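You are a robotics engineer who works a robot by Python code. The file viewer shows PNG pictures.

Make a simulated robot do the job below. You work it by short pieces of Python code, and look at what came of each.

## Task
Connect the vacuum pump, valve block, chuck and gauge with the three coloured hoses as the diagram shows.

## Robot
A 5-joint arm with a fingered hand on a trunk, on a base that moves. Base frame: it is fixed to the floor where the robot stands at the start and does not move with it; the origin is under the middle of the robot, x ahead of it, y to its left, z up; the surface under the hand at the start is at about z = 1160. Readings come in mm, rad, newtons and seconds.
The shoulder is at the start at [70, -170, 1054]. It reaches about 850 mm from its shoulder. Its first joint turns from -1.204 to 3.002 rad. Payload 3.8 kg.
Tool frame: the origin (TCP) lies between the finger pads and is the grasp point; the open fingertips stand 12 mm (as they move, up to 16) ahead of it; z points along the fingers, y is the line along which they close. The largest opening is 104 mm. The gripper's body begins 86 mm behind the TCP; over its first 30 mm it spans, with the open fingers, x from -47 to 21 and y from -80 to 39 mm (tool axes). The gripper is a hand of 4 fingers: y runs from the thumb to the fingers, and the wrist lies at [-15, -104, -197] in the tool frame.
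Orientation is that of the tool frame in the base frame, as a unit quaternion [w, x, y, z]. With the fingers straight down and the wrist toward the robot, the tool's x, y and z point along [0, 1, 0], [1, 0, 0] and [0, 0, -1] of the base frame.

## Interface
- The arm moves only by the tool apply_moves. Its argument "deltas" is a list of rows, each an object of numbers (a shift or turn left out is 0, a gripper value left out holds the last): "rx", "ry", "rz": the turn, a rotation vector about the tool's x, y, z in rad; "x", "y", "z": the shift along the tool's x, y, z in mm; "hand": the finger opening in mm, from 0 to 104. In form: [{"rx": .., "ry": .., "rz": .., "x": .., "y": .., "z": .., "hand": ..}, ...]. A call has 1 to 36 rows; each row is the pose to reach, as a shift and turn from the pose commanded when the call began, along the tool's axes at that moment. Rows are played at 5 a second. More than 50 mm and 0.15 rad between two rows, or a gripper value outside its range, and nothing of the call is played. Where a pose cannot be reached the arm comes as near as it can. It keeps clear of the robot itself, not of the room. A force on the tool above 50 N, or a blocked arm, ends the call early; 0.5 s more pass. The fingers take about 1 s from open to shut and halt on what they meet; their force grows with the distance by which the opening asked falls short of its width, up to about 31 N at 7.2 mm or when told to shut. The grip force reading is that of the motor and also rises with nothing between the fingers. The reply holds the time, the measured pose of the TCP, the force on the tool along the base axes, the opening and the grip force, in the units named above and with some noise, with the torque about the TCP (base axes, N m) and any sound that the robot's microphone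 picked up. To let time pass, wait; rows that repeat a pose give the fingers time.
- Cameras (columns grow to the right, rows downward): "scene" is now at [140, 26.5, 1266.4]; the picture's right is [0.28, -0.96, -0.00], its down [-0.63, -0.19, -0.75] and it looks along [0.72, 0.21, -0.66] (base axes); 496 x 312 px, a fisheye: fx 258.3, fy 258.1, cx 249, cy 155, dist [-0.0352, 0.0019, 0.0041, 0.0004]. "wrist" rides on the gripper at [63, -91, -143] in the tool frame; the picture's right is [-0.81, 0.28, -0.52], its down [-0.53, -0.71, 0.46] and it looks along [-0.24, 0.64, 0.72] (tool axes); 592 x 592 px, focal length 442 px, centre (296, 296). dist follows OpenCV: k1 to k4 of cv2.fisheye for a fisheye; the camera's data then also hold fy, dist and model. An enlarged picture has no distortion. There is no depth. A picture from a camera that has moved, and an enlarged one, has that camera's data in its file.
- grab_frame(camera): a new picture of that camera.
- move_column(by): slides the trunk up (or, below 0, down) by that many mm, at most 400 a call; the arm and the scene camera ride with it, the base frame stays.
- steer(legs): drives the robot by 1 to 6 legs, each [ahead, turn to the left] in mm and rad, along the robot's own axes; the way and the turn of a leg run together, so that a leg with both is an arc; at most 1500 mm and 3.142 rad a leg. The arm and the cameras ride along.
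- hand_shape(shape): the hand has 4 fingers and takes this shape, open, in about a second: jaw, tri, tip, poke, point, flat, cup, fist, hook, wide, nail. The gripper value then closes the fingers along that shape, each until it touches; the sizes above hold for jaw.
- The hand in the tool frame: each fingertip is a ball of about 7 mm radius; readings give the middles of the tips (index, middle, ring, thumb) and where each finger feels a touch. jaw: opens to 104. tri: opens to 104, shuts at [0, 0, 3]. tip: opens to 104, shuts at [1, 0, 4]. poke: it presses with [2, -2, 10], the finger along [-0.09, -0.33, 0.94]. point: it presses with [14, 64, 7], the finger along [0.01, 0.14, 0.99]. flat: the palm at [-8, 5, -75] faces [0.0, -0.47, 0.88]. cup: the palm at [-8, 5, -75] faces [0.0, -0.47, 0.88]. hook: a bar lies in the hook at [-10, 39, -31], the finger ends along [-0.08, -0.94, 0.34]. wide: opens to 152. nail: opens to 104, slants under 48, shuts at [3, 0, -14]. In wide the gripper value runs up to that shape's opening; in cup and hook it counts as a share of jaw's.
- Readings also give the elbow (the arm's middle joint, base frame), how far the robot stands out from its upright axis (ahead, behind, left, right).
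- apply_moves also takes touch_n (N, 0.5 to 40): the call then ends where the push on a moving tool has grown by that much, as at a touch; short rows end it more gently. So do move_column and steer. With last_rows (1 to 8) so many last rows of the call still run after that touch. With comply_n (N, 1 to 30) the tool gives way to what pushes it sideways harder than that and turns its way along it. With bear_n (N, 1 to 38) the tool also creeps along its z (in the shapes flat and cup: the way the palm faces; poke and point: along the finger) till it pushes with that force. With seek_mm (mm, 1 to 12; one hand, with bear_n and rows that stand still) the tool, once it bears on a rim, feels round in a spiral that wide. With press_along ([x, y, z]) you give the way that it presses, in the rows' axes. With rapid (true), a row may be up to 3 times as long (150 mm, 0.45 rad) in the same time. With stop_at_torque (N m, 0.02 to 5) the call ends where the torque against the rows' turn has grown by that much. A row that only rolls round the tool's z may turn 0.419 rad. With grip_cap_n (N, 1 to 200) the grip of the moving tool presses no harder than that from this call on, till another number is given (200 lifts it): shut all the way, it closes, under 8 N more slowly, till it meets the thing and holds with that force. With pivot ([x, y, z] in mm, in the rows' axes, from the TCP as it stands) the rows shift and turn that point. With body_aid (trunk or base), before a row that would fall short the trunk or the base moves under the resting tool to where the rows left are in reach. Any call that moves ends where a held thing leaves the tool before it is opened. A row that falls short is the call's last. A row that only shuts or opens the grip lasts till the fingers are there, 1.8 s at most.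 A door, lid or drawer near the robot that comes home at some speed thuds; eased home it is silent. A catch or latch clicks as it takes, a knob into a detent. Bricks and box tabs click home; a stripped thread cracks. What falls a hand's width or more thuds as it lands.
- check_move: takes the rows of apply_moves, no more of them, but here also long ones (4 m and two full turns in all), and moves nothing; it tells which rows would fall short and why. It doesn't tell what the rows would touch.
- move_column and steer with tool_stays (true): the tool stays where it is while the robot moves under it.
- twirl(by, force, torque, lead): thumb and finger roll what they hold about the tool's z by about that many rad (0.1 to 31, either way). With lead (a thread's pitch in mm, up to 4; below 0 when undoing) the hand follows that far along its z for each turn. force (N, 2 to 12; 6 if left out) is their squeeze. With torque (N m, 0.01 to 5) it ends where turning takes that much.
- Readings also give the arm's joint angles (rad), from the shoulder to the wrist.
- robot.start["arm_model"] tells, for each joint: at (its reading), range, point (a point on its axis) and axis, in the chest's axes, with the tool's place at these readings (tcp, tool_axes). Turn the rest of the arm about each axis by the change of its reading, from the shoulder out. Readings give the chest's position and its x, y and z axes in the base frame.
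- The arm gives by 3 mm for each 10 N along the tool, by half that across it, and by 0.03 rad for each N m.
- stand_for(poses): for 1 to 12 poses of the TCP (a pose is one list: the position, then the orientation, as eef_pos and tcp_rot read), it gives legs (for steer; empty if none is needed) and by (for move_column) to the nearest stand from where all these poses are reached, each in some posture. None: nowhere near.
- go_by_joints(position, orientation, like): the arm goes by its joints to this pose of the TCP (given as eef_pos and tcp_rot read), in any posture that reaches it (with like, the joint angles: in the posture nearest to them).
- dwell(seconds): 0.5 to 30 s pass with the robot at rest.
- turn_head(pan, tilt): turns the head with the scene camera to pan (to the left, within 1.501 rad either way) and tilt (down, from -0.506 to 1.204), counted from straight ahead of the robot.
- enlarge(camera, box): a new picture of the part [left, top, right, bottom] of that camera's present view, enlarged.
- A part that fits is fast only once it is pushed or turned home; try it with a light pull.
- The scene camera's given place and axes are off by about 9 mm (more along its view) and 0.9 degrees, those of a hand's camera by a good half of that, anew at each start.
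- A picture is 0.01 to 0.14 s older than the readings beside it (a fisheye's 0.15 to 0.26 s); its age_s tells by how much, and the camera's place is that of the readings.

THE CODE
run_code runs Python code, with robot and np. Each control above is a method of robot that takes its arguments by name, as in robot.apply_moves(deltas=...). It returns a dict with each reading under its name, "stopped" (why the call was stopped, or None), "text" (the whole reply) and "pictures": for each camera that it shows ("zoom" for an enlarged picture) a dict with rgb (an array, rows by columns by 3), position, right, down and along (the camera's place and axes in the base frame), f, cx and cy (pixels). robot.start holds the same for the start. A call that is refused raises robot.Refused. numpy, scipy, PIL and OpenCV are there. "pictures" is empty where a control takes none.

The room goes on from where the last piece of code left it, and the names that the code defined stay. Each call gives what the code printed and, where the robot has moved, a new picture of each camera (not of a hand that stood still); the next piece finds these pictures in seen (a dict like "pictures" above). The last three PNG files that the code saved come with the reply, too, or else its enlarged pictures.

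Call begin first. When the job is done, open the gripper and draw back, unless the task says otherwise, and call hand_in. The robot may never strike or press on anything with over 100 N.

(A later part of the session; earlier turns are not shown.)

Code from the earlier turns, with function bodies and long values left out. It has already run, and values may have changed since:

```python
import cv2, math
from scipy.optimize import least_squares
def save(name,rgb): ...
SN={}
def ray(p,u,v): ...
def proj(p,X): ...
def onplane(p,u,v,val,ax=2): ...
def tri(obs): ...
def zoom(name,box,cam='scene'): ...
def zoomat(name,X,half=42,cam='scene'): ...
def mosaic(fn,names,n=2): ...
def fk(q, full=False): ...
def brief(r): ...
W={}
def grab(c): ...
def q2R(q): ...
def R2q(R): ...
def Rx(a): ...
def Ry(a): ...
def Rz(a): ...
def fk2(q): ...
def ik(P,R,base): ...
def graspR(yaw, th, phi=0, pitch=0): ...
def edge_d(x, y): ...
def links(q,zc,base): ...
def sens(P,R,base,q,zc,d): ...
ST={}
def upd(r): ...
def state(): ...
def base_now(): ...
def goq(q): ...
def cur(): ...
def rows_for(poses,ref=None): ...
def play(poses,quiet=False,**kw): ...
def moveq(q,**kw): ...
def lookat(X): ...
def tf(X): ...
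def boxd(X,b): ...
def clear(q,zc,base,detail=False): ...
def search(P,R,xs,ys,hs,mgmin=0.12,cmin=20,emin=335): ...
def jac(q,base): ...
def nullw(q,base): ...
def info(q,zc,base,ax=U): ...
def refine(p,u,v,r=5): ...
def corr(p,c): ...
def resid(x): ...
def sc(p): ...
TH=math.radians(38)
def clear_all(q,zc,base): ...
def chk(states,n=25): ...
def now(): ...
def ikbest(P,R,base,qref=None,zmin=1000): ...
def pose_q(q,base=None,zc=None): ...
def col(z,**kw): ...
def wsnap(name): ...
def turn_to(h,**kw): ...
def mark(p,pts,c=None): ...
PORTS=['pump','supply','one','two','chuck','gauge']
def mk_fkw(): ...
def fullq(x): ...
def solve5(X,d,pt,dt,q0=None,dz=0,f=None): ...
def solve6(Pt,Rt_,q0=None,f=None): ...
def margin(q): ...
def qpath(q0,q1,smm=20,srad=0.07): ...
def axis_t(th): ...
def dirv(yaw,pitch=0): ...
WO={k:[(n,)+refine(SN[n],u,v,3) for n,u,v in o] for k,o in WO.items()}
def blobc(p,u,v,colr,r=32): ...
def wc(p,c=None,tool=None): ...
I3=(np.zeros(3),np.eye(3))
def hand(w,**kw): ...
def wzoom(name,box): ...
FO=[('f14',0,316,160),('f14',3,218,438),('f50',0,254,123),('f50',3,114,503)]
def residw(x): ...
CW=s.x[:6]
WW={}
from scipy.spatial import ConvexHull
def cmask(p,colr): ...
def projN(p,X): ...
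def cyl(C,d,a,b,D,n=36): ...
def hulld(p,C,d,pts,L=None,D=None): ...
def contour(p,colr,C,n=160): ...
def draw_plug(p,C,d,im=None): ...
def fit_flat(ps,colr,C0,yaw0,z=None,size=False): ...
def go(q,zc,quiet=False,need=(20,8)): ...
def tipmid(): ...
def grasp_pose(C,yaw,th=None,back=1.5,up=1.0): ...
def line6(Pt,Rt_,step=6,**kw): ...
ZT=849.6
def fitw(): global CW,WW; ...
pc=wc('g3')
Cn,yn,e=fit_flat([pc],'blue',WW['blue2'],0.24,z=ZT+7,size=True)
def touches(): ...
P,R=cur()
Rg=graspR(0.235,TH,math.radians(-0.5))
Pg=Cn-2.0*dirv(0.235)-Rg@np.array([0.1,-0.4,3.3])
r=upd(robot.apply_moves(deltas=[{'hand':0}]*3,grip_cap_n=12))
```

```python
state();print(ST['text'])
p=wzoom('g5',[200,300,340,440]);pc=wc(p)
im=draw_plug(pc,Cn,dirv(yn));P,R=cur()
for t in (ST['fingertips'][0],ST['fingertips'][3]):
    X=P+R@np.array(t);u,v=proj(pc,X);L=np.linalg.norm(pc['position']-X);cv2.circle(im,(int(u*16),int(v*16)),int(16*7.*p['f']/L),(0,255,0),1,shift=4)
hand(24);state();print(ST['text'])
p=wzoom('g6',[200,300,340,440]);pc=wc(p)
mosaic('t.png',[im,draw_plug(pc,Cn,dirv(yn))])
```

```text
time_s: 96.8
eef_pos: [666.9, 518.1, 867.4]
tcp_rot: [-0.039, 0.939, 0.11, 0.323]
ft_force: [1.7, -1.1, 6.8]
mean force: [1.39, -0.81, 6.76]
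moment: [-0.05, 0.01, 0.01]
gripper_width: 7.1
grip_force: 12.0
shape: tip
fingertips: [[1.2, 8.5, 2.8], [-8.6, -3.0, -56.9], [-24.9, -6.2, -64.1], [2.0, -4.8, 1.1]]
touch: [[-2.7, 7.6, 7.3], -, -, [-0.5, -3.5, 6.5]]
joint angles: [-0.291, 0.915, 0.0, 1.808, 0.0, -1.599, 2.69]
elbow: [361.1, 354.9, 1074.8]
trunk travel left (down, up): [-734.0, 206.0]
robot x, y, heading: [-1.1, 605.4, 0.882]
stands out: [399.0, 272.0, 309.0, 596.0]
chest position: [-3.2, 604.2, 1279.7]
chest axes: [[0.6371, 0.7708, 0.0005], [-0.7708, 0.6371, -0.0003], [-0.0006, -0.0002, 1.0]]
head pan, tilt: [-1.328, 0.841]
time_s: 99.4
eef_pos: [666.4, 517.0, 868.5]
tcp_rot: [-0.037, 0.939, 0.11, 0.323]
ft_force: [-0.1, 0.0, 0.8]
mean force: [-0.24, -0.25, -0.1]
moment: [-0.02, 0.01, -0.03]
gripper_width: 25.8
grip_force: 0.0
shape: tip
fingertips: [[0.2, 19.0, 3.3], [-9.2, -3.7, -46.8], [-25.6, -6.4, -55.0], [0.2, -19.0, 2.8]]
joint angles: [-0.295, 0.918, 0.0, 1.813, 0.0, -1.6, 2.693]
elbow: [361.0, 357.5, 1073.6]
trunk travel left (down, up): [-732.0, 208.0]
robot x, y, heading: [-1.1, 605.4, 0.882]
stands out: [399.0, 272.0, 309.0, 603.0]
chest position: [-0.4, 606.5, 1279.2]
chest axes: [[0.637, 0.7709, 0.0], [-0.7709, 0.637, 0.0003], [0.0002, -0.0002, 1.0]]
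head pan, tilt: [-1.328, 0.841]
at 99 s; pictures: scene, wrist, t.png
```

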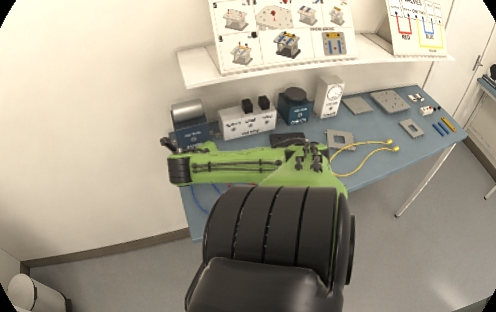

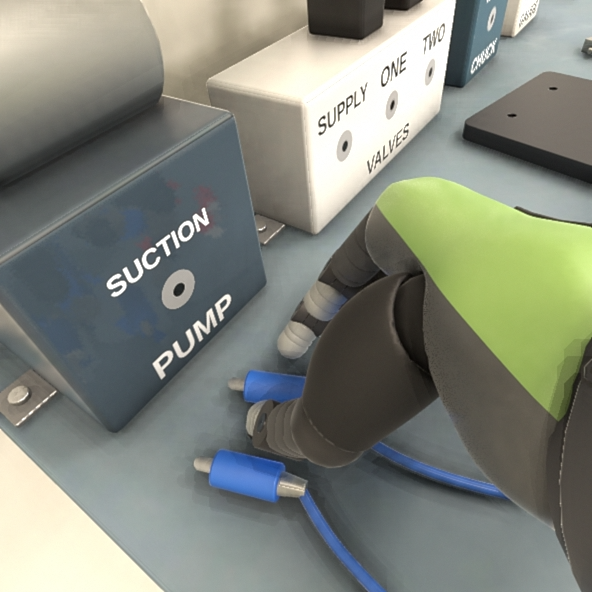

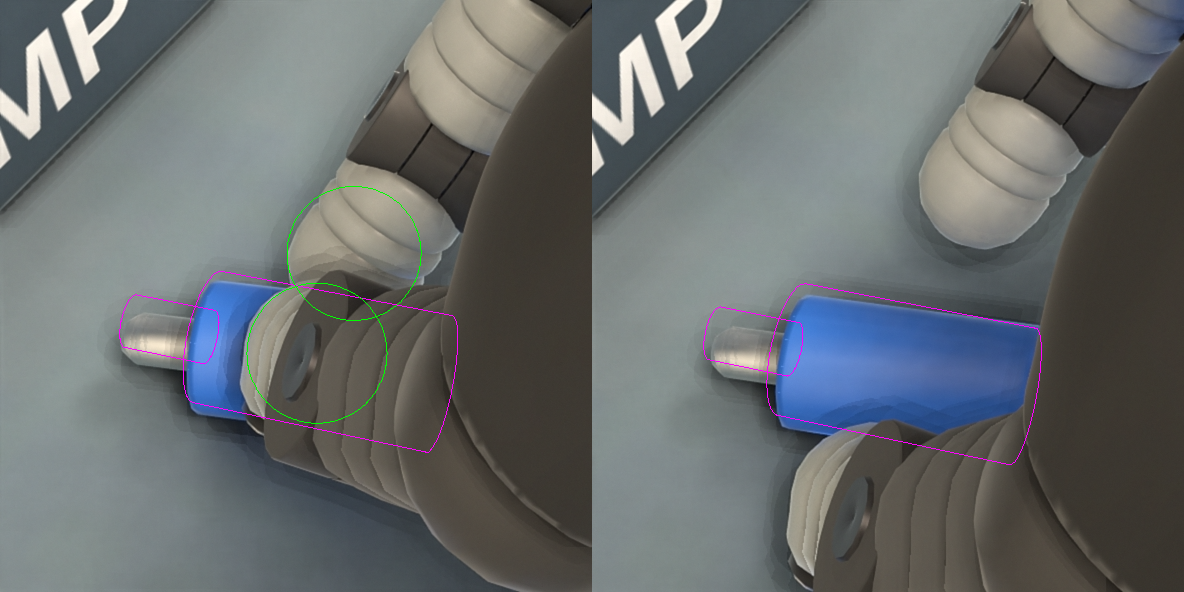

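```python
def pp():
    p=grab('wrist');u,v=projN(wc(p,tool=cur()),WW['pump']);return np.round(refine(p,u,v,8),1),np.round([u,v],1)
print(pp())
for i in range(4):
    r=upd(robot.apply_moves(deltas=[{'x':0}]*3));print(r['eef_pos'],r['joint angles'],r['chest position'],pp())
P,R=cur()
for dz in (3,-3,3,-3):
    d=R.T@[0,0,dz]
    r=upd(robot.apply_moves(deltas=[dict(x=d[0],y=d[1],z=d[2])]*3));print(dz,r['eef_pos'],r['joint angles'],r['chest position'],pp())
```

```text
(array([178.5, 289.3]), array([178.2, 289.3]))
[666.4, 517.0, 868.5] [-0.295, 0.918, 0.0, 1.813, 0.0, -1.6, 2.693] [-0.5, 606.5, 1279.2] (array([178.5, 289.3]), array([178.2, 289.3]))
[666.4, 517.0, 868.5] [-0.295, 0.918, 0.0, 1.813, 0.0, -1.6, 2.693] [-0.5, 606.5, 1279.2] (array([178.5, 289.3]), array([178.2, 289.3]))
[666.4, 517.0, 868.5] [-0.295, 0.918, 0.0, 1.813, 0.0, -1.6, 2.693] [-0.5, 606.5, 1279.2] (array([178.5, 289.3]), array([178.2, 289.3]))
[666.4, 517.0, 868.5] [-0.295, 0.918, 0.0, 1.813, 0.0, -1.6, 2.693] [-0.5, 606.5, 1279.2] (array([178.5, 289.3]), array([178.2, 289.3]))
3 [665.9, 517.3, 868.0] [-0.295, 0.916, 0.0, 1.813, 0.0, -1.6, 2.693] [-0.5, 606.5, 1279.2] (array([177.7, 287.6]), array([177.4, 287.6]))
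-3 [667.2, 516.7, 864.9] [-0.295, 0.913, 0.0, 1.805, 0.0, -1.592, 2.691] [-0.5, 606.5, 1279.2] (array([175.7, 283.5]), array([176.6, 284.3]))
3 [666.3, 516.8, 867.7] [-0.295, 0.915, 0.0, 1.812, 0.0, -1.6, 2.693] [-0.6, 606.4, 1279.2] (array([177.3, 286.3]), array([177.2, 288.1]))
-3 [667.1, 516.7, 864.3] [-0.295, 0.913, 0.0, 1.805, 0.0, -1.592, 2.691] [-0.5, 606.5, 1279.2] (array([175.8, 283.6]), array([176. , 283.2]))
at 106 s; pictures: scene, wrist
```

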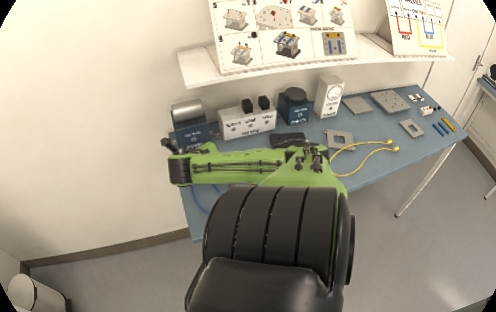

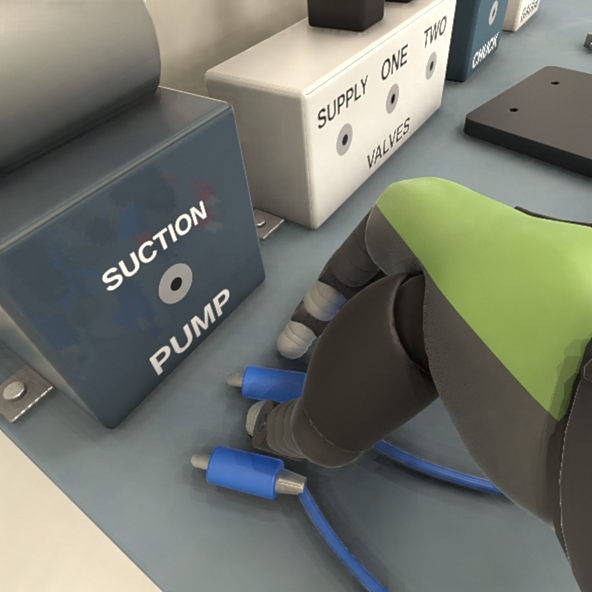

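```python
def shift(d,n=None,hold=1,**kw):
    R=cur()[1];t=R.T@np.array(d,float);n=n or max(1,int(math.ceil(np.linalg.norm(t)/8)))
    rows=[dict(x=float(t[0]*k/n),y=float(t[1]*k/n),z=float(t[2]*k/n)) for k in range(1,n+1)]
    return upd(robot.apply_moves(deltas=rows+[rows[-1]]*hold,**kw))
def tdir(d): return [float(x) for x in cur()[1].T@np.array(d,float)]
def mf():
    for l in ST['text'].split('\n'):
        if l.startswith('mean force'): return np.array(eval(l.split(':')[1]))
    return np.array(ST['ft_force'])
state();p=wzoom('g7',[180,300,360,480]);pc=wc(p);P,R=cur()
Cn,yn,e=fit_flat([pc],'blue',Cn,0.23,z=ZT+7);print(Cn,yn,e,'rel tips',Rz(yn).T@(Cn-P-R@tipmid()))
d=Cn-2*dirv(yn)-P-R@tipmid();d[2]=0
shift(d);print(ST['eef_pos'])
r=upd(robot.apply_moves(deltas=[{'x':0}]*6,bear_n=3,press_along=tdir([0,0,-1])));brief(r);print(ST['fingertips'])
p=wzoom('g8',[180,300,360,480])
```

```text
[671.296 518.882 856.6  ] 0.2947412988009995 0.10742187761371083 rel tips [ 2.656  1.078 -5.411]
[668.8, 517.3, 864.9]
{'stopped': None, 'time_s': 107.6, 'eef_pos': [668.7, 517.3, 864.9], 'tcp_rot': [-0.04, 0.94, 0.109, 0.321], 'ft_force': [0.3, -0.4, -0.1], 'moment': [0.01, 0.03, -0.01], 'gripper_width': 25.8, 'grip_force': 0.1, 'joint angles': [-0.29, 0.909, 0.0, 1.801, 0.0, -1.59, 2.686], 'robot x, y, heading': [-1.1, 605.4, 0.882], 'chest position': [-0.5, 606.5, 1279.2]}
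  >> out of reach, approached as far as the arm can: row 1 (row 1: the arm can't take that pose from this posture; short by 0.0 mm and 0.0 rad) | joints allow a turn about the tool's z of: [0.0, 0.0]
[[0.2, 19.0, 3.3], [-9.2, -3.7, -46.8], [-25.6, -6.4, -55.0], [0.2, -19.0, 2.8]]
at 108 s; pictures: scene, wrist, 195_zoom.png, 198_zoom.png
```

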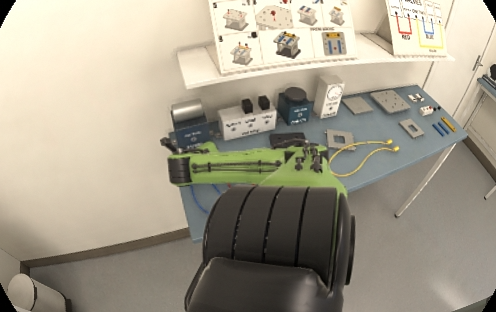

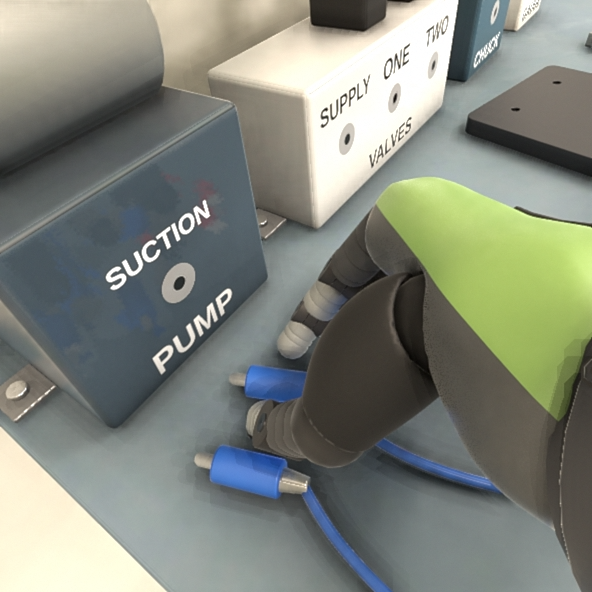

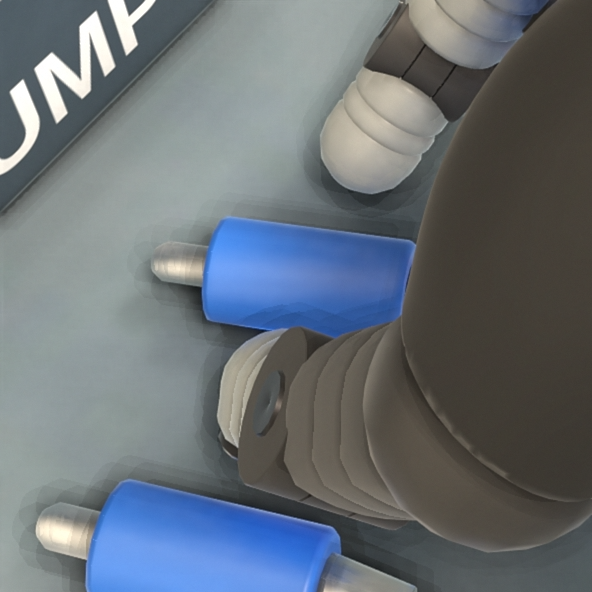

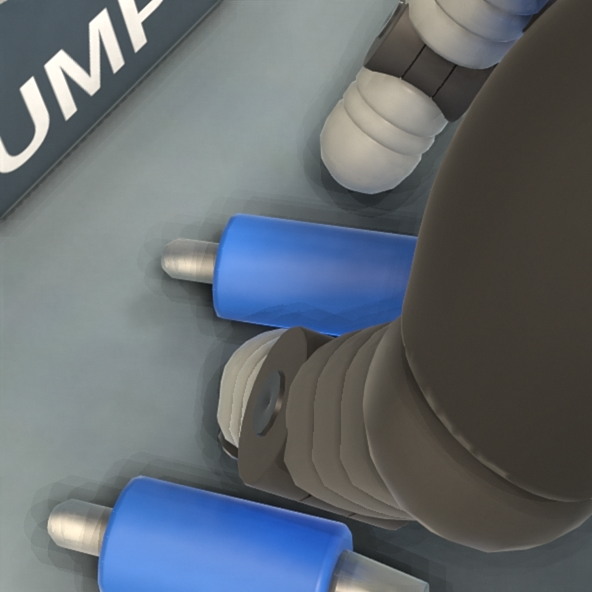

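```python
def press_down(F=3.0,step=1.2,nmax=8):
    for i in range(nmax):
        shift([0,0,-step],hold=2);f=mf();print(ST['eef_pos'],f,touches())
        if f[2]>F: break
press_down(2.5)
print(ST['fingertips'],ST['tcp_rot'])
p=wzoom('g9',[180,300,360,480]);pc=wc(p);P,R=cur()
Cn,yn,e=fit_flat([pc],'blue',Cn,0.23,z=ZT+7);print(Cn,yn,e,'rel tips',Rz(yn).T@(Cn-P-R@tipmid()))
```

```text
[667.5, 515.9, 864.5] [-0.27 -0.25 -0.11] []
[668.2, 515.4, 864.1] [ 0.07 -0.03 -0.09] []
[668.2, 515.5, 862.2] [ 0.45 -0.03  0.14] []
[668.2, 515.6, 862.2] [-0.5  0.3 -0.6] []
[668.2, 515.6, 862.2] [-0.03  0.06  0.02] []
[667.2, 515.9, 861.8] [ 0.   -0.03  1.54] ['touch: [[-4.7, 19.9, 10.4], -, -, [-4.7, -22.1, 11.0]]']
[667.6, 515.8, 861.8] [-0.5   0.14  3.58] ['touch: [[-4.8, 20.5, 10.9], -, -, [-4.8, -21.3, 11.8]]']
[[0.2, 19.0, 3.3], [-9.2, -3.7, -46.8], [-25.6, -6.4, -55.0], [1.1, -18.4, 2.9]] [-0.042, 0.94, 0.11, 0.32]
[671.577 518.094 856.6  ] 0.2896237420574688 0.0891707187773648 rel tips [ 2.077  1.474 -3.14 ]
at 113 s; pictures: scene, wrist, 207_zoom.png
```

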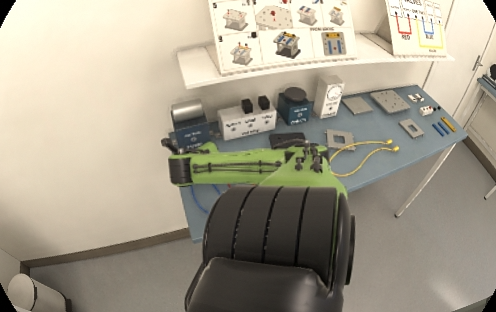

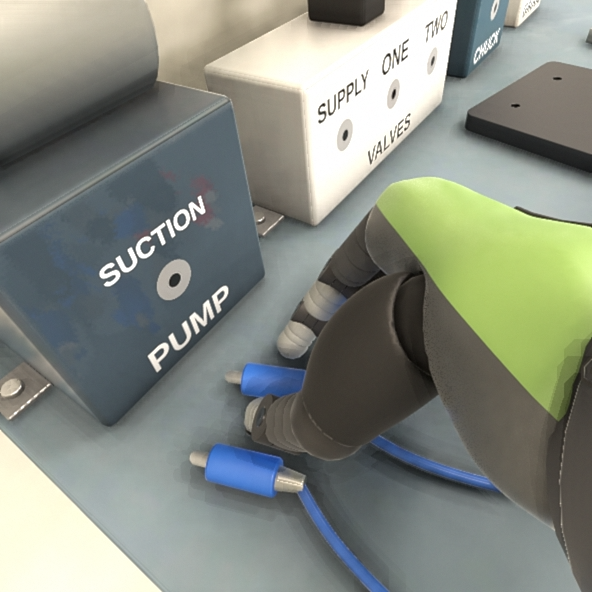

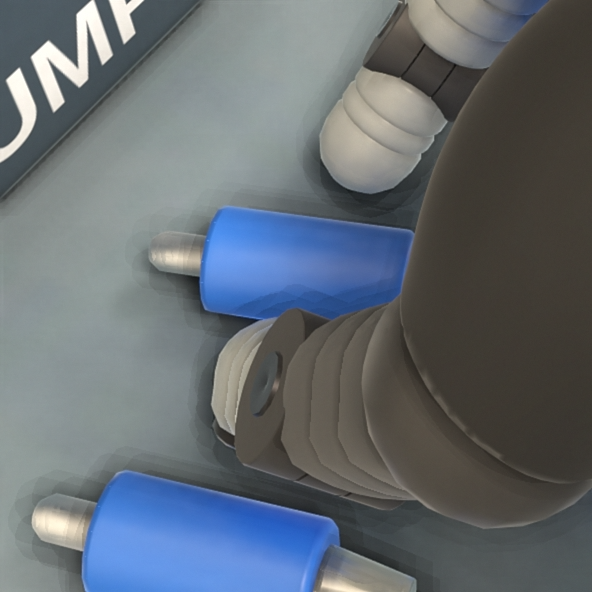

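```python
r=upd(robot.apply_moves(deltas=[{'hand':0}]*3,grip_cap_n=6));state();brief(ST);print(ST['fingertips'],touches())
p=wzoom('g10',[200,300,340,440])
```

```text
{'stopped': None, 'time_s': 114.4, 'eef_pos': [667.0, 514.9, 862.3], 'tcp_rot': [-0.04, 0.94, 0.111, 0.32], 'ft_force': [-0.4, 0.5, 4.6], 'moment': [-0.04, -0.01, 0.0], 'gripper_width': 10.8, 'grip_force': 5.8, 'joint angles': [-0.295, 0.909, 0.0, 1.794, 0.0, -1.58, 2.688], 'robot x, y, heading': [-1.1, 605.4, 0.882], 'chest position': [-1.6, 603.8, 1280.4]}
  >> mean force: [0.01, -0.47, 4.17] | touch: [[-1.4, 9.8, 7.5], -, -, [0.4, -5.6, 5.5]]
[[1.1, 12.3, 4.6], [-9.0, -4.4, -52.9], [-25.0, -7.6, -60.7], [0.8, -10.7, 2.2]] ['touch: [[-1.4, 9.8, 7.5], -, -, [0.4, -5.6, 5.5]]']
at 114 s; pictures: scene, wrist, 211_zoom.png
```

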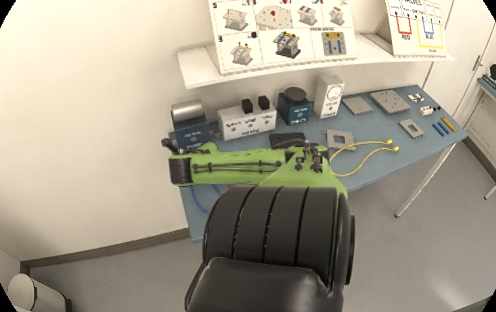

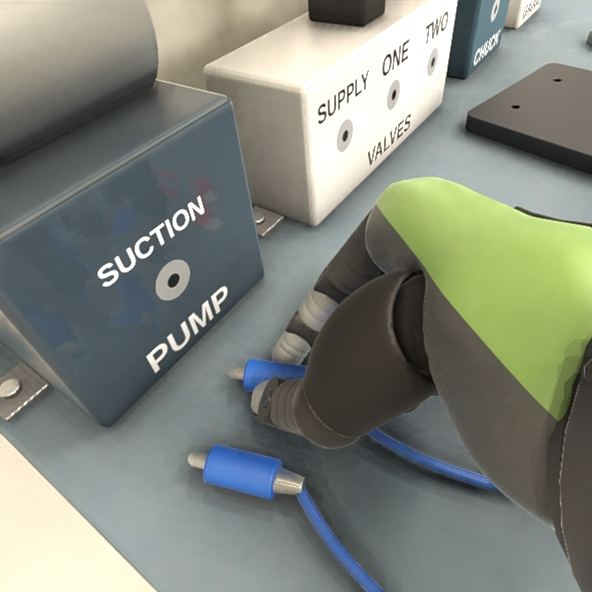

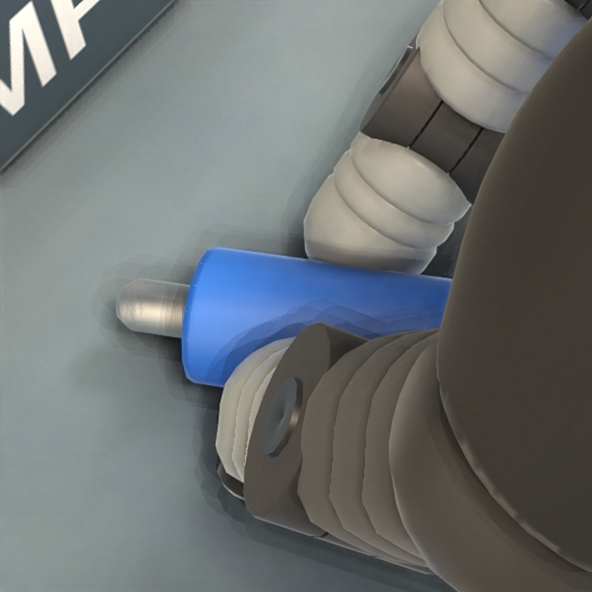

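```python
r=upd(robot.move_column(by=12));brief(r);print(ST['fingertips'])
wzoom('g11',[200,300,340,440])
for i in range(3):
    r=upd(robot.dwell(seconds=3));print(ST['gripper_width'],ST['grip_force'],ST['fingertips'][0],ST['fingertips'][3],touches(),mf())
wzoom('g12',[200,300,340,440])
mosaic('t.png',['g11','g12'])
```

```text
{'stopped': None, 'time_s': 115.3, 'eef_pos': [668.6, 514.3, 871.9], 'tcp_rot': [-0.04, 0.94, 0.111, 0.319], 'ft_force': [0.1, -0.1, -1.5], 'moment': [-0.02, 0.0, 0.02], 'gripper_width': 10.7, 'grip_force': 3.4, 'joint angles': [-0.295, 0.909, 0.0, 1.794, 0.0, -1.581, 2.688], 'robot x, y, heading': [-1.1, 605.4, 0.882], 'chest position': [-1.1, 604.6, 1290.8]}
  >> touch: [[-0.3, 7.9, 4.9], -, -, [0.1, -5.6, 4.7]]
[[1.8, 12.7, 4.3], [-8.5, -3.4, -55.3], [-25.4, -5.4, -62.9], [0.9, -11.8, 3.1]]
10.4 2.7 [-0.2, 13.2, 3.6] [0.9, -11.8, 3.1] ['touch: [[-0.5, 8.0, 5.2], -, -, [-0.3, -6.3, 4.4]]'] [-0.04 -0.07 -0.09]
10.4 3.5 [-0.2, 13.2, 3.6] [0.9, -11.8, 3.1] ['touch: [[-0.8, 7.8, 4.9], -, -, [0.3, -5.8, 4.4]]'] [ 0.1  -0.05 -0.09]
10.4 2.6 [-0.2, 13.2, 3.6] [0.9, -11.8, 3.1] ['touch: [[-1.0, 7.6, 5.1], -, -, [0.3, -5.7, 4.8]]'] [-0.31  0.03 -0.2 ]
at 124 s; pictures: scene, wrist, t.png
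```

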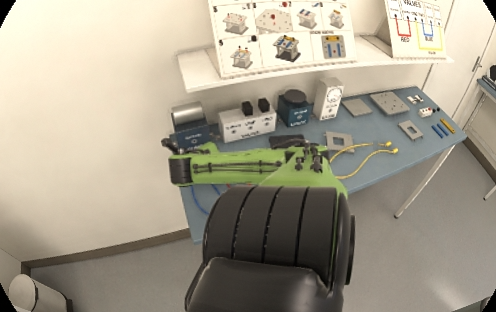

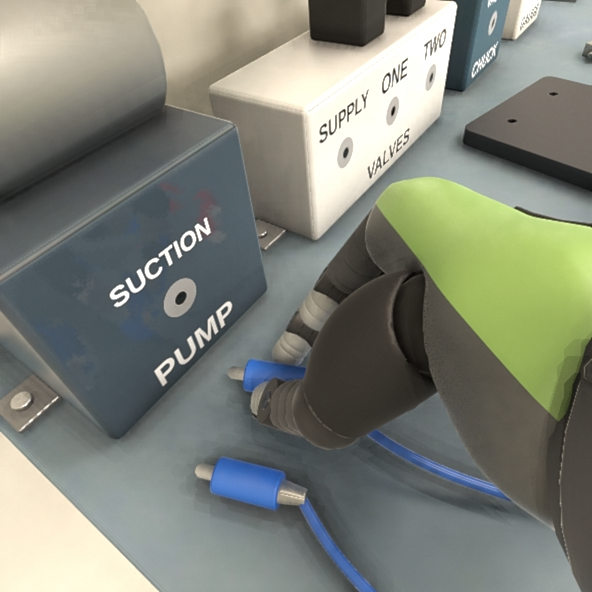

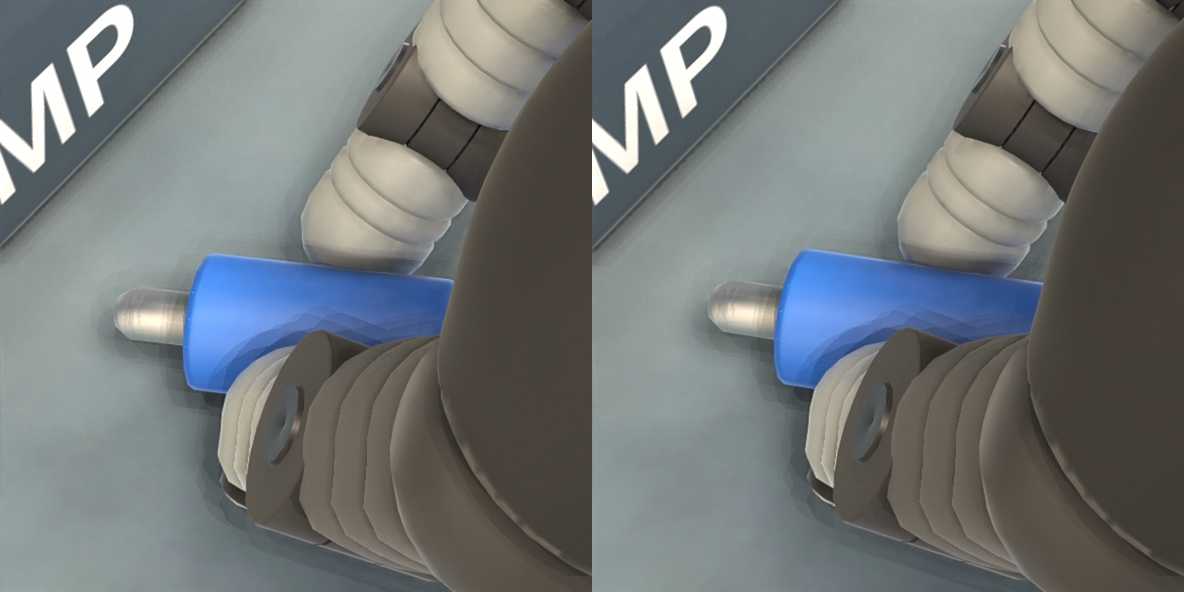

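```python
def gs(): print('w',ST['gripper_width'],'F',ST['grip_force'],ST['fingertips'][0],ST['fingertips'][3],touches(),ST['stopped'])
ims=[]
for cap in (9,14):
    r=upd(robot.apply_moves(deltas=[{'hand':0}]*3,grip_cap_n=cap));gs()
    r=upd(robot.dwell(seconds=2));gs()
    ims.append(wzoom('g13',[200,300,340,440])['rgb'])
mosaic('t.png',ims)
```

```text
w 10.6 F 4.0 [1.5, 12.3, 4.2] [0.9, -11.8, 3.1] ['touch: [[0.5, 7.8, 6.1], -, -, [0.3, -5.8, 4.7]]'] None
w 8.9 F 4.1 [1.5, 12.3, 4.2] [1.8, -12.1, 4.2] ['touch: [[0.0, 7.7, 4.8], -, -, [1.2, -5.3, 5.4]]'] None
w 8.8 F 6.1 [1.5, 12.3, 4.2] [1.5, -10.8, 3.0] ['touch: [[0.6, 7.9, 5.1], -, -, [1.1, -4.9, 5.2]]'] None
w 9.0 F 6.3 [1.5, 12.3, 4.2] [1.5, -10.8, 3.0] ['touch: [[0.1, 8.4, 5.3], -, -, [0.6, -5.3, 5.1]]'] None
at 130 s; pictures: scene, wrist, t.png
```

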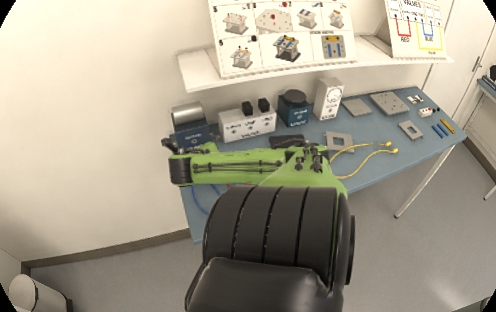

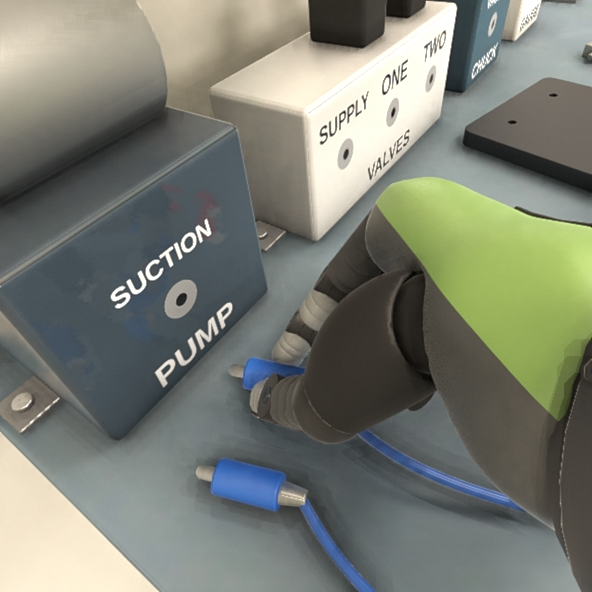

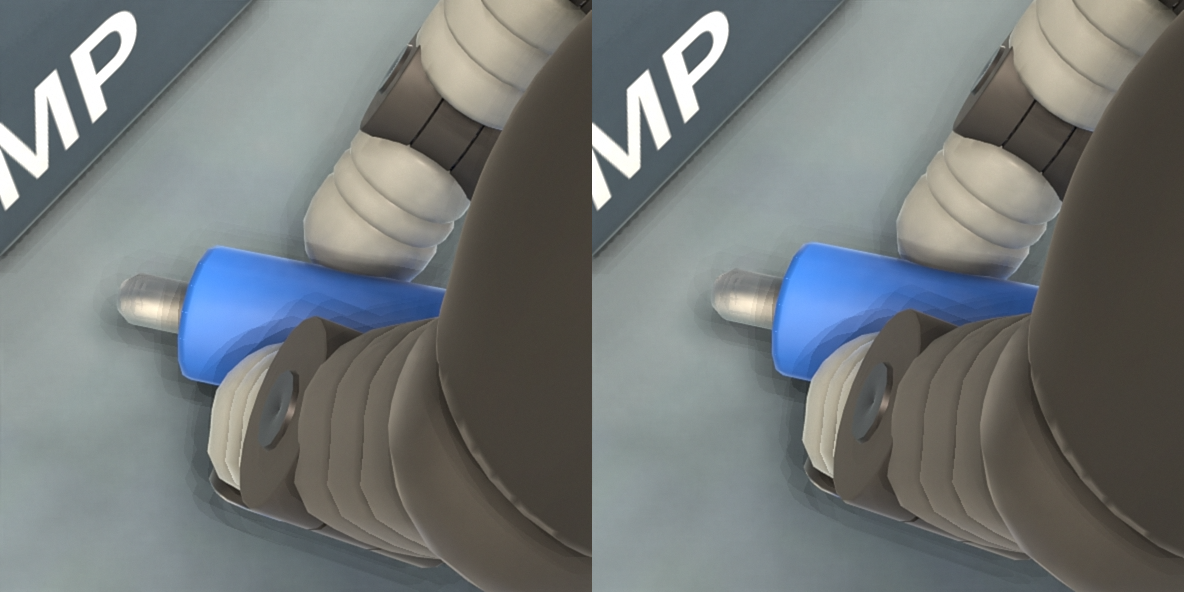

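```python
ims=[]
for cap in (20,28):
    r=upd(robot.apply_moves(deltas=[{'hand':0}]*3,grip_cap_n=cap));gs()
    r=upd(robot.dwell(seconds=3));gs()
    ims.append(wzoom('g13',[200,300,340,440])['rgb'])
    t=np.array(ST['fingertips'])
    if t[0,1]-t[3,1]<20.5: break
mosaic('t.png',ims)
```

```text
w 7.2 F 8.5 [1.5, 12.3, 4.2] [1.6, -9.7, 2.6] ['touch: [[-0.2, 8.3, 5.0], -, -, [0.2, -5.6, 5.0]]'] None
w 7.2 F 9.1 [1.5, 12.3, 4.2] [1.6, -9.7, 2.6] ['touch: [[-0.3, 7.6, 5.1], -, -, [0.4, -4.7, 4.8]]'] None
w 7.6 F 12.3 [1.5, 12.3, 4.2] [2.0, -9.4, 3.4] ['touch: [[0.0, 8.5, 4.5], -, -, [0.1, -5.0, 3.7]]'] None
w 7.6 F 12.7 [1.5, 12.3, 4.2] [2.0, -9.4, 3.4] ['touch: [[0.1, 8.0, 4.5], -, -, [1.1, -5.0, 3.8]]'] None
at 138 s; pictures: scene, wrist, t.png
```

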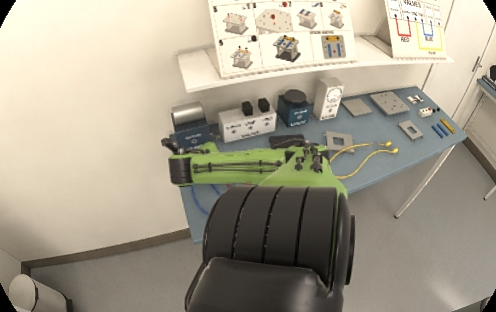

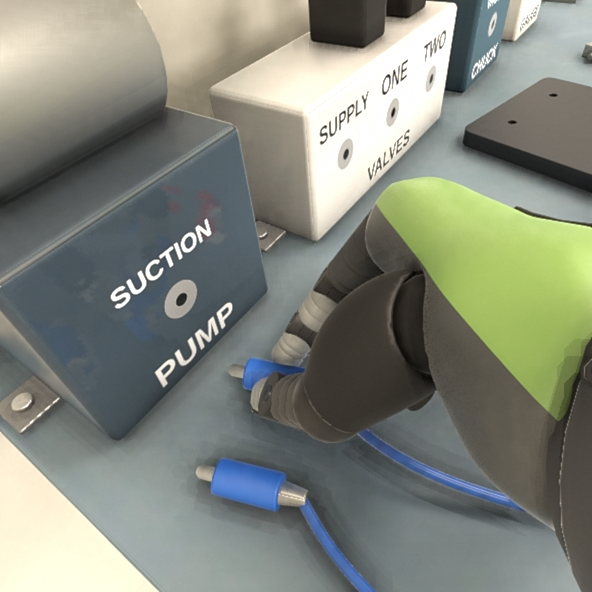

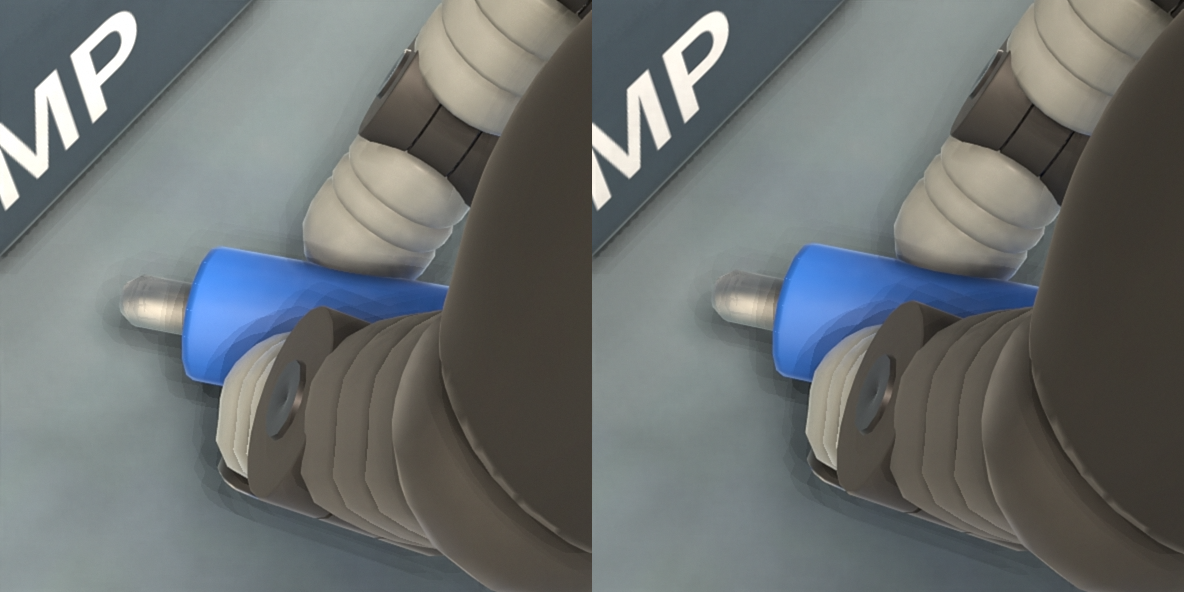

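```python
from scipy.ndimage import map_coordinates, gaussian_filter
SHP=np.array([25.7,14.1,0.8,8.8,5.8,2.6]) # L,D,chamfer,stem len,stem dia,tip rounding
def rings(C,d,prof,n=48):
    e1=np.cross(d,[0.1,0.3,1]);e1/=np.linalg.norm(e1);e2=np.cross(d,e1);t=np.linspace(0,2*np.pi,n,endpoint=False)
    ring=np.outer(np.cos(t),e1)+np.outer(np.sin(t),e2)
    return np.vstack([C+a*d+ring*r for a,r in prof])
def profs(s):
    L,D,c,S,Ds,tr=s;A=np.radians([0,30,60,90])
    b=[(sg*(L/2-c+c*math.sin(a)),D/2-c+c*math.cos(a)) for sg in(1,-1) for a in A]
    st=[(L/2,Ds/2)]+[(L/2+S-tr+tr*math.sin(a),max(Ds/2-tr,0.05)+min(tr,Ds/2-0.05)*math.cos(a)) for a in np.radians([0,20,40,60,80,90])]
    return b,st
def hulls(p,C,d,s): 
    out=[]
    for pr in profs(s):
        q=projN(p,rings(C,d,pr));h=ConvexHull(q);out.append((q[h.vertices],h.equations))
    return out
def hd(eq,pts): return (pts@eq[:,:2].T+eq[:,2]).max(1)
def sample_poly(v,step):
    vv=np.vstack([v,v[:1]]);seg=np.diff(vv,axis=0);l=np.linalg.norm(seg,axis=1);cs=np.r_[0,np.cumsum(l)]
    t=np.arange(0,cs[-1],step);i=np.searchsorted(cs,t,side='right')-1
    pt=vv[i]+seg[i]*((t-cs[i])/l[i])[:,None];n=np.stack([seg[i,1],-seg[i,0]],1)/l[i][:,None]
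    if ((pt-v.mean(0))*n).sum()<0: n=-n
    return pt,n
def chroma(im,colr):
    R_,G_,B_=im[...,0],im[...,1],im[...,2];s=R_+G_+B_+30
    return {'blue':(B_-R_)/s,'red':(R_-G_)/s,'yellow':((R_+G_)/2-B_)/s}[colr]
def find_edges(p,C,d,s,colr,rng_,stem=True):
    im=gaussian_filter(p['rgb'].astype(float),(1,1,0));ch=chroma(im,colr);Hh,Ww=ch.shape
    (vb,eb),(vs,es)=hulls(p,C,d,s);sc_=p['f']/((C-p['position'])@p['along']);ts=np.arange(-rng_*sc_,rng_*sc_+.1,0.5);out=[]
    ref=np.percentile(ch[cmask(p,colr)>0],50)
    for k,v in enumerate((vb,vs)):
        pt,n=sample_poly(v,sc_*0.5);res=[]
        for a,b in zip(pt,n):
            if k==1 and (not stem or hd(eb,a[None])[0]<1.2*sc_): continue
            L=a+ts[:,None]*b
            if L.min()<2 or L[:,0].max()>Ww-3 or L[:,1].max()>Hh-3: continue
            if k==0:
                y=map_coordinates(ch,[L[:,1],L[:,0]],order=1);g=-(y[4:]-y[:-4]);i=g.argmax()
                if g[i]<0.2*ref or y[max(i-3,0)]<0.55*ref: continue
            else:
                y=np.stack([map_coordinates(im[...,c],[L[:,1],L[:,0]],order=1) for c in range(3)],1);g=np.linalg.norm(y[4:]-y[:-4],axis=1)*np.exp(-0.5*(ts[2:-2]/(rng_*sc_))**2);i=g.argmax()
                if g[i]<8: continue
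            res.append(L[i+2])
        out.append(np.array(res).reshape(-1,2))
    return out,sc_
def efit(ps,colr,x0,unpack,prior,xs,rngs=(1.6,0.9,0.6),stem=True):
    x=np.array(x0,float)
    for rg in rngs:
        ed=[find_edges(p,*unpack(x,i),colr,rg,stem) for i,p in enumerate(ps)]
        def res(x):
            out=[]
            for i,(p,(e,sc_)) in enumerate(zip(ps,ed)):
                hs=hulls(p,*unpack(x,i))
                for k in range(2):
                    if len(e[k]):
                        r=hd(hs[k][1],e[k])/sc_/0.08
                        r=np.sign(r)*np.sqrt(np.log1p((r/(rg*2))**2))*(rg*2)
                        out.append(r*0.5)
            return np.r_[np.concatenate(out),prior(x)]
        s=least_squares(res,x,x_scale=xs,max_nfev=30,diff_step=None);x=s.x
    return x,ed,s
def show_fit(p,C,d,s,ed=None):
    im=p['rgb'].copy()
    for v,_ in hulls(p,C,d,s): cv2.polylines(im,[(v*16).astype(np.int32)],True,(255,0,255),1,shift=4)
    if ed is not None:
        for e in ed[0]:
            for a in e: cv2.circle(im,(int(round(a[0])),int(round(a[1]))),1,(0,255,0),-1)
    return im
ps=[wc('g2'),wc('g3'),wc('g9')]
x0=np.r_[662.6,555.06,0.24,662.15,555.8,0.235,671.6,518.1,0.29,SHP]
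un=lambda x,i:(np.array([x[3*i],x[3*i+1],ZT+7]),dirv(x[3*i+2]),x[9:])
x,ed,s=efit(ps,'blue',x0,un,lambda x:(x[9:]-SHP)/1.0,[1,1,.05]*3+[1]*6);print(x);SHP=x[9:].copy()
mosaic('t.png',[show_fit(p,*un(x,i),ed[i]) for i,p in enumerate(ps)][1:])
```

```text
[663.48  555.225   0.242 662.734 555.876   0.24  672.152 518.538   0.276  24.523  14.228   0.993   9.296   5.452   2.646]
at 138 s; pictures: t.png
```

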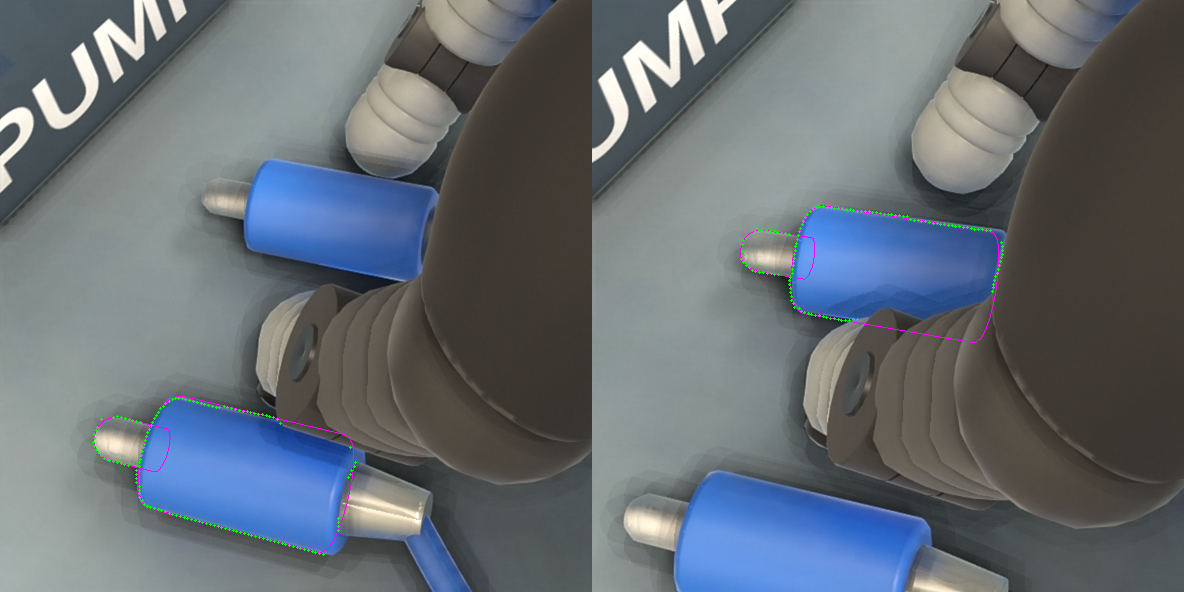

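```python
_fe=find_edges
def find_edges(p,C,d,s,colr,rng_,stem=True):
    out,sc_=_fe(p,C,d,s,colr,rng_,stem)
    a=projN(p,C);b=projN(p,C+d*10);t=(b-a)/np.linalg.norm(b-a)
    out[0]=out[0][(out[0]-a)@t>-7*sc_];return out,sc_
x0=x.copy();x0[9]=26;x0[[0,3,6]]-=0.7
x,ed,s=efit(ps,'blue',x0,un,lambda x:(x[9:]-np.r_[26,SHP[1:]])/np.array([0.02,1,1,1,1,1]),[1,1,.05]*3+[1]*6);print(x);SHP=x[9:].copy();PL=26
TIP=SHP[0]/2+SHP[3]
def hand_fit(p,colr,x0=None,cen=None,th=None):
    """plug in tool frame: centre offset along axis from pinch, yaw, pitch in the plug frame"""
    th=TH if th is None else th
    G=graspR(0,th).T  # plug frame -> tool
    pc=wc(p,tool=I3)
    def un(x,i): d=G@dirv(x[3],x[4]);return (np.array(x[:3]),d,SHP)
    def prior(x):
        C,d,_=un(x,0);r=cen-C;r=r-(r@d)*d;return np.r_[r/0.5,x[3]/0.3,x[4]/0.3]
    if x0 is None:
        m=cmask(pc,colr);best=None
        for a in np.arange(-6,7,1.0):
            for yw in np.arange(-0.3,0.31,0.1):
                d=G@dirv(yw);C=cen+a*d;mm=np.zeros_like(m);cv2.fillPoly(mm,[hulls(pc,C,d,SHP)[0][0].astype(np.int32)],1)
                lim=int(projN(pc,cen)[0]);sc_=(mm[:,:lim]&m[:,:lim]).sum()/max((mm[:,:lim]|m[:,:lim]).sum(),1)
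                if best is None or sc_>best[0]: best=(sc_,np.r_[C,yw,0])
        x0=best[1]
    x,ed,s=efit([pc],colr,x0,un,prior,[1,1,1,.05,.05],rngs=(1.8,1.0,0.6,0.5))
    C,d,_=un(x,0);cov=np.linalg.inv(s.jac.T@s.jac)
    print('C',C.round(2),'ahead of pinch %.1f yaw %.1f pitch %.1f'%((C-cen)@d,math.degrees(x[3]),math.degrees(x[4])),'sd',np.degrees(np.sqrt(np.diag(cov))[3:]).round(1),'tip',(C+TIP*d).round(2))
    return C,d,show_fit(pc,C,d,SHP,ed[0])
def pinch(n=6):
    out=[]
    for i in range(n):
        state();t=eval(touches()[0].split(':',1)[1].replace('-,','None,').replace(', -]',', None]'));out.append((np.array(t[0])+np.array(t[3]))/2)
    return np.mean(out,0)
cen=pinch();print(cen)
ims=[]
P,R=SN['g9']['tool'];ims.append(hand_fit(SN['g9'],'blue',cen=R.T@(np.array([x[6],x[7],ZT+7])-P))[2])
for g,c in [('g10',np.array([-0.5,1.0,6.0])),('g12',np.array([-0.3,1.0,5.0])),('g13',cen)]:
    Ct,dt,im=hand_fit(SN[g],'blue',cen=c);ims.append(im)
mosaic('t.png',ims)
```

```text
[662.835 555.068   0.243 662.091 555.706   0.241 671.518 518.365   0.276  26.     14.221   1.21    9.271   5.454   2.824]
[0.167 1.375 4.667]
C [ 0.27 -1.46  7.  ] ahead of pinch 0.1 yaw 2.4 pitch 0.4 sd [0.4 0.7] tip [17.91 -2.37 20.56]
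C [0.07 0.75 6.88] ahead of pinch 1.0 yaw 2.4 pitch 0.6 sd [0.4 0.5] tip [17.74 -0.18 20.41]
C [0.04 0.18 6.29] ahead of pinch 1.1 yaw 2.0 pitch 0.2 sd [0.4 0.6] tip [17.63 -0.59 19.92]
C [0.2  0.05 6.11] ahead of pinch 0.9 yaw -2.1 pitch -0.7 sd [0.4 0.6] tip [17.56  0.86 20.03]
at 141 s; pictures: scene, wrist, t.png
```

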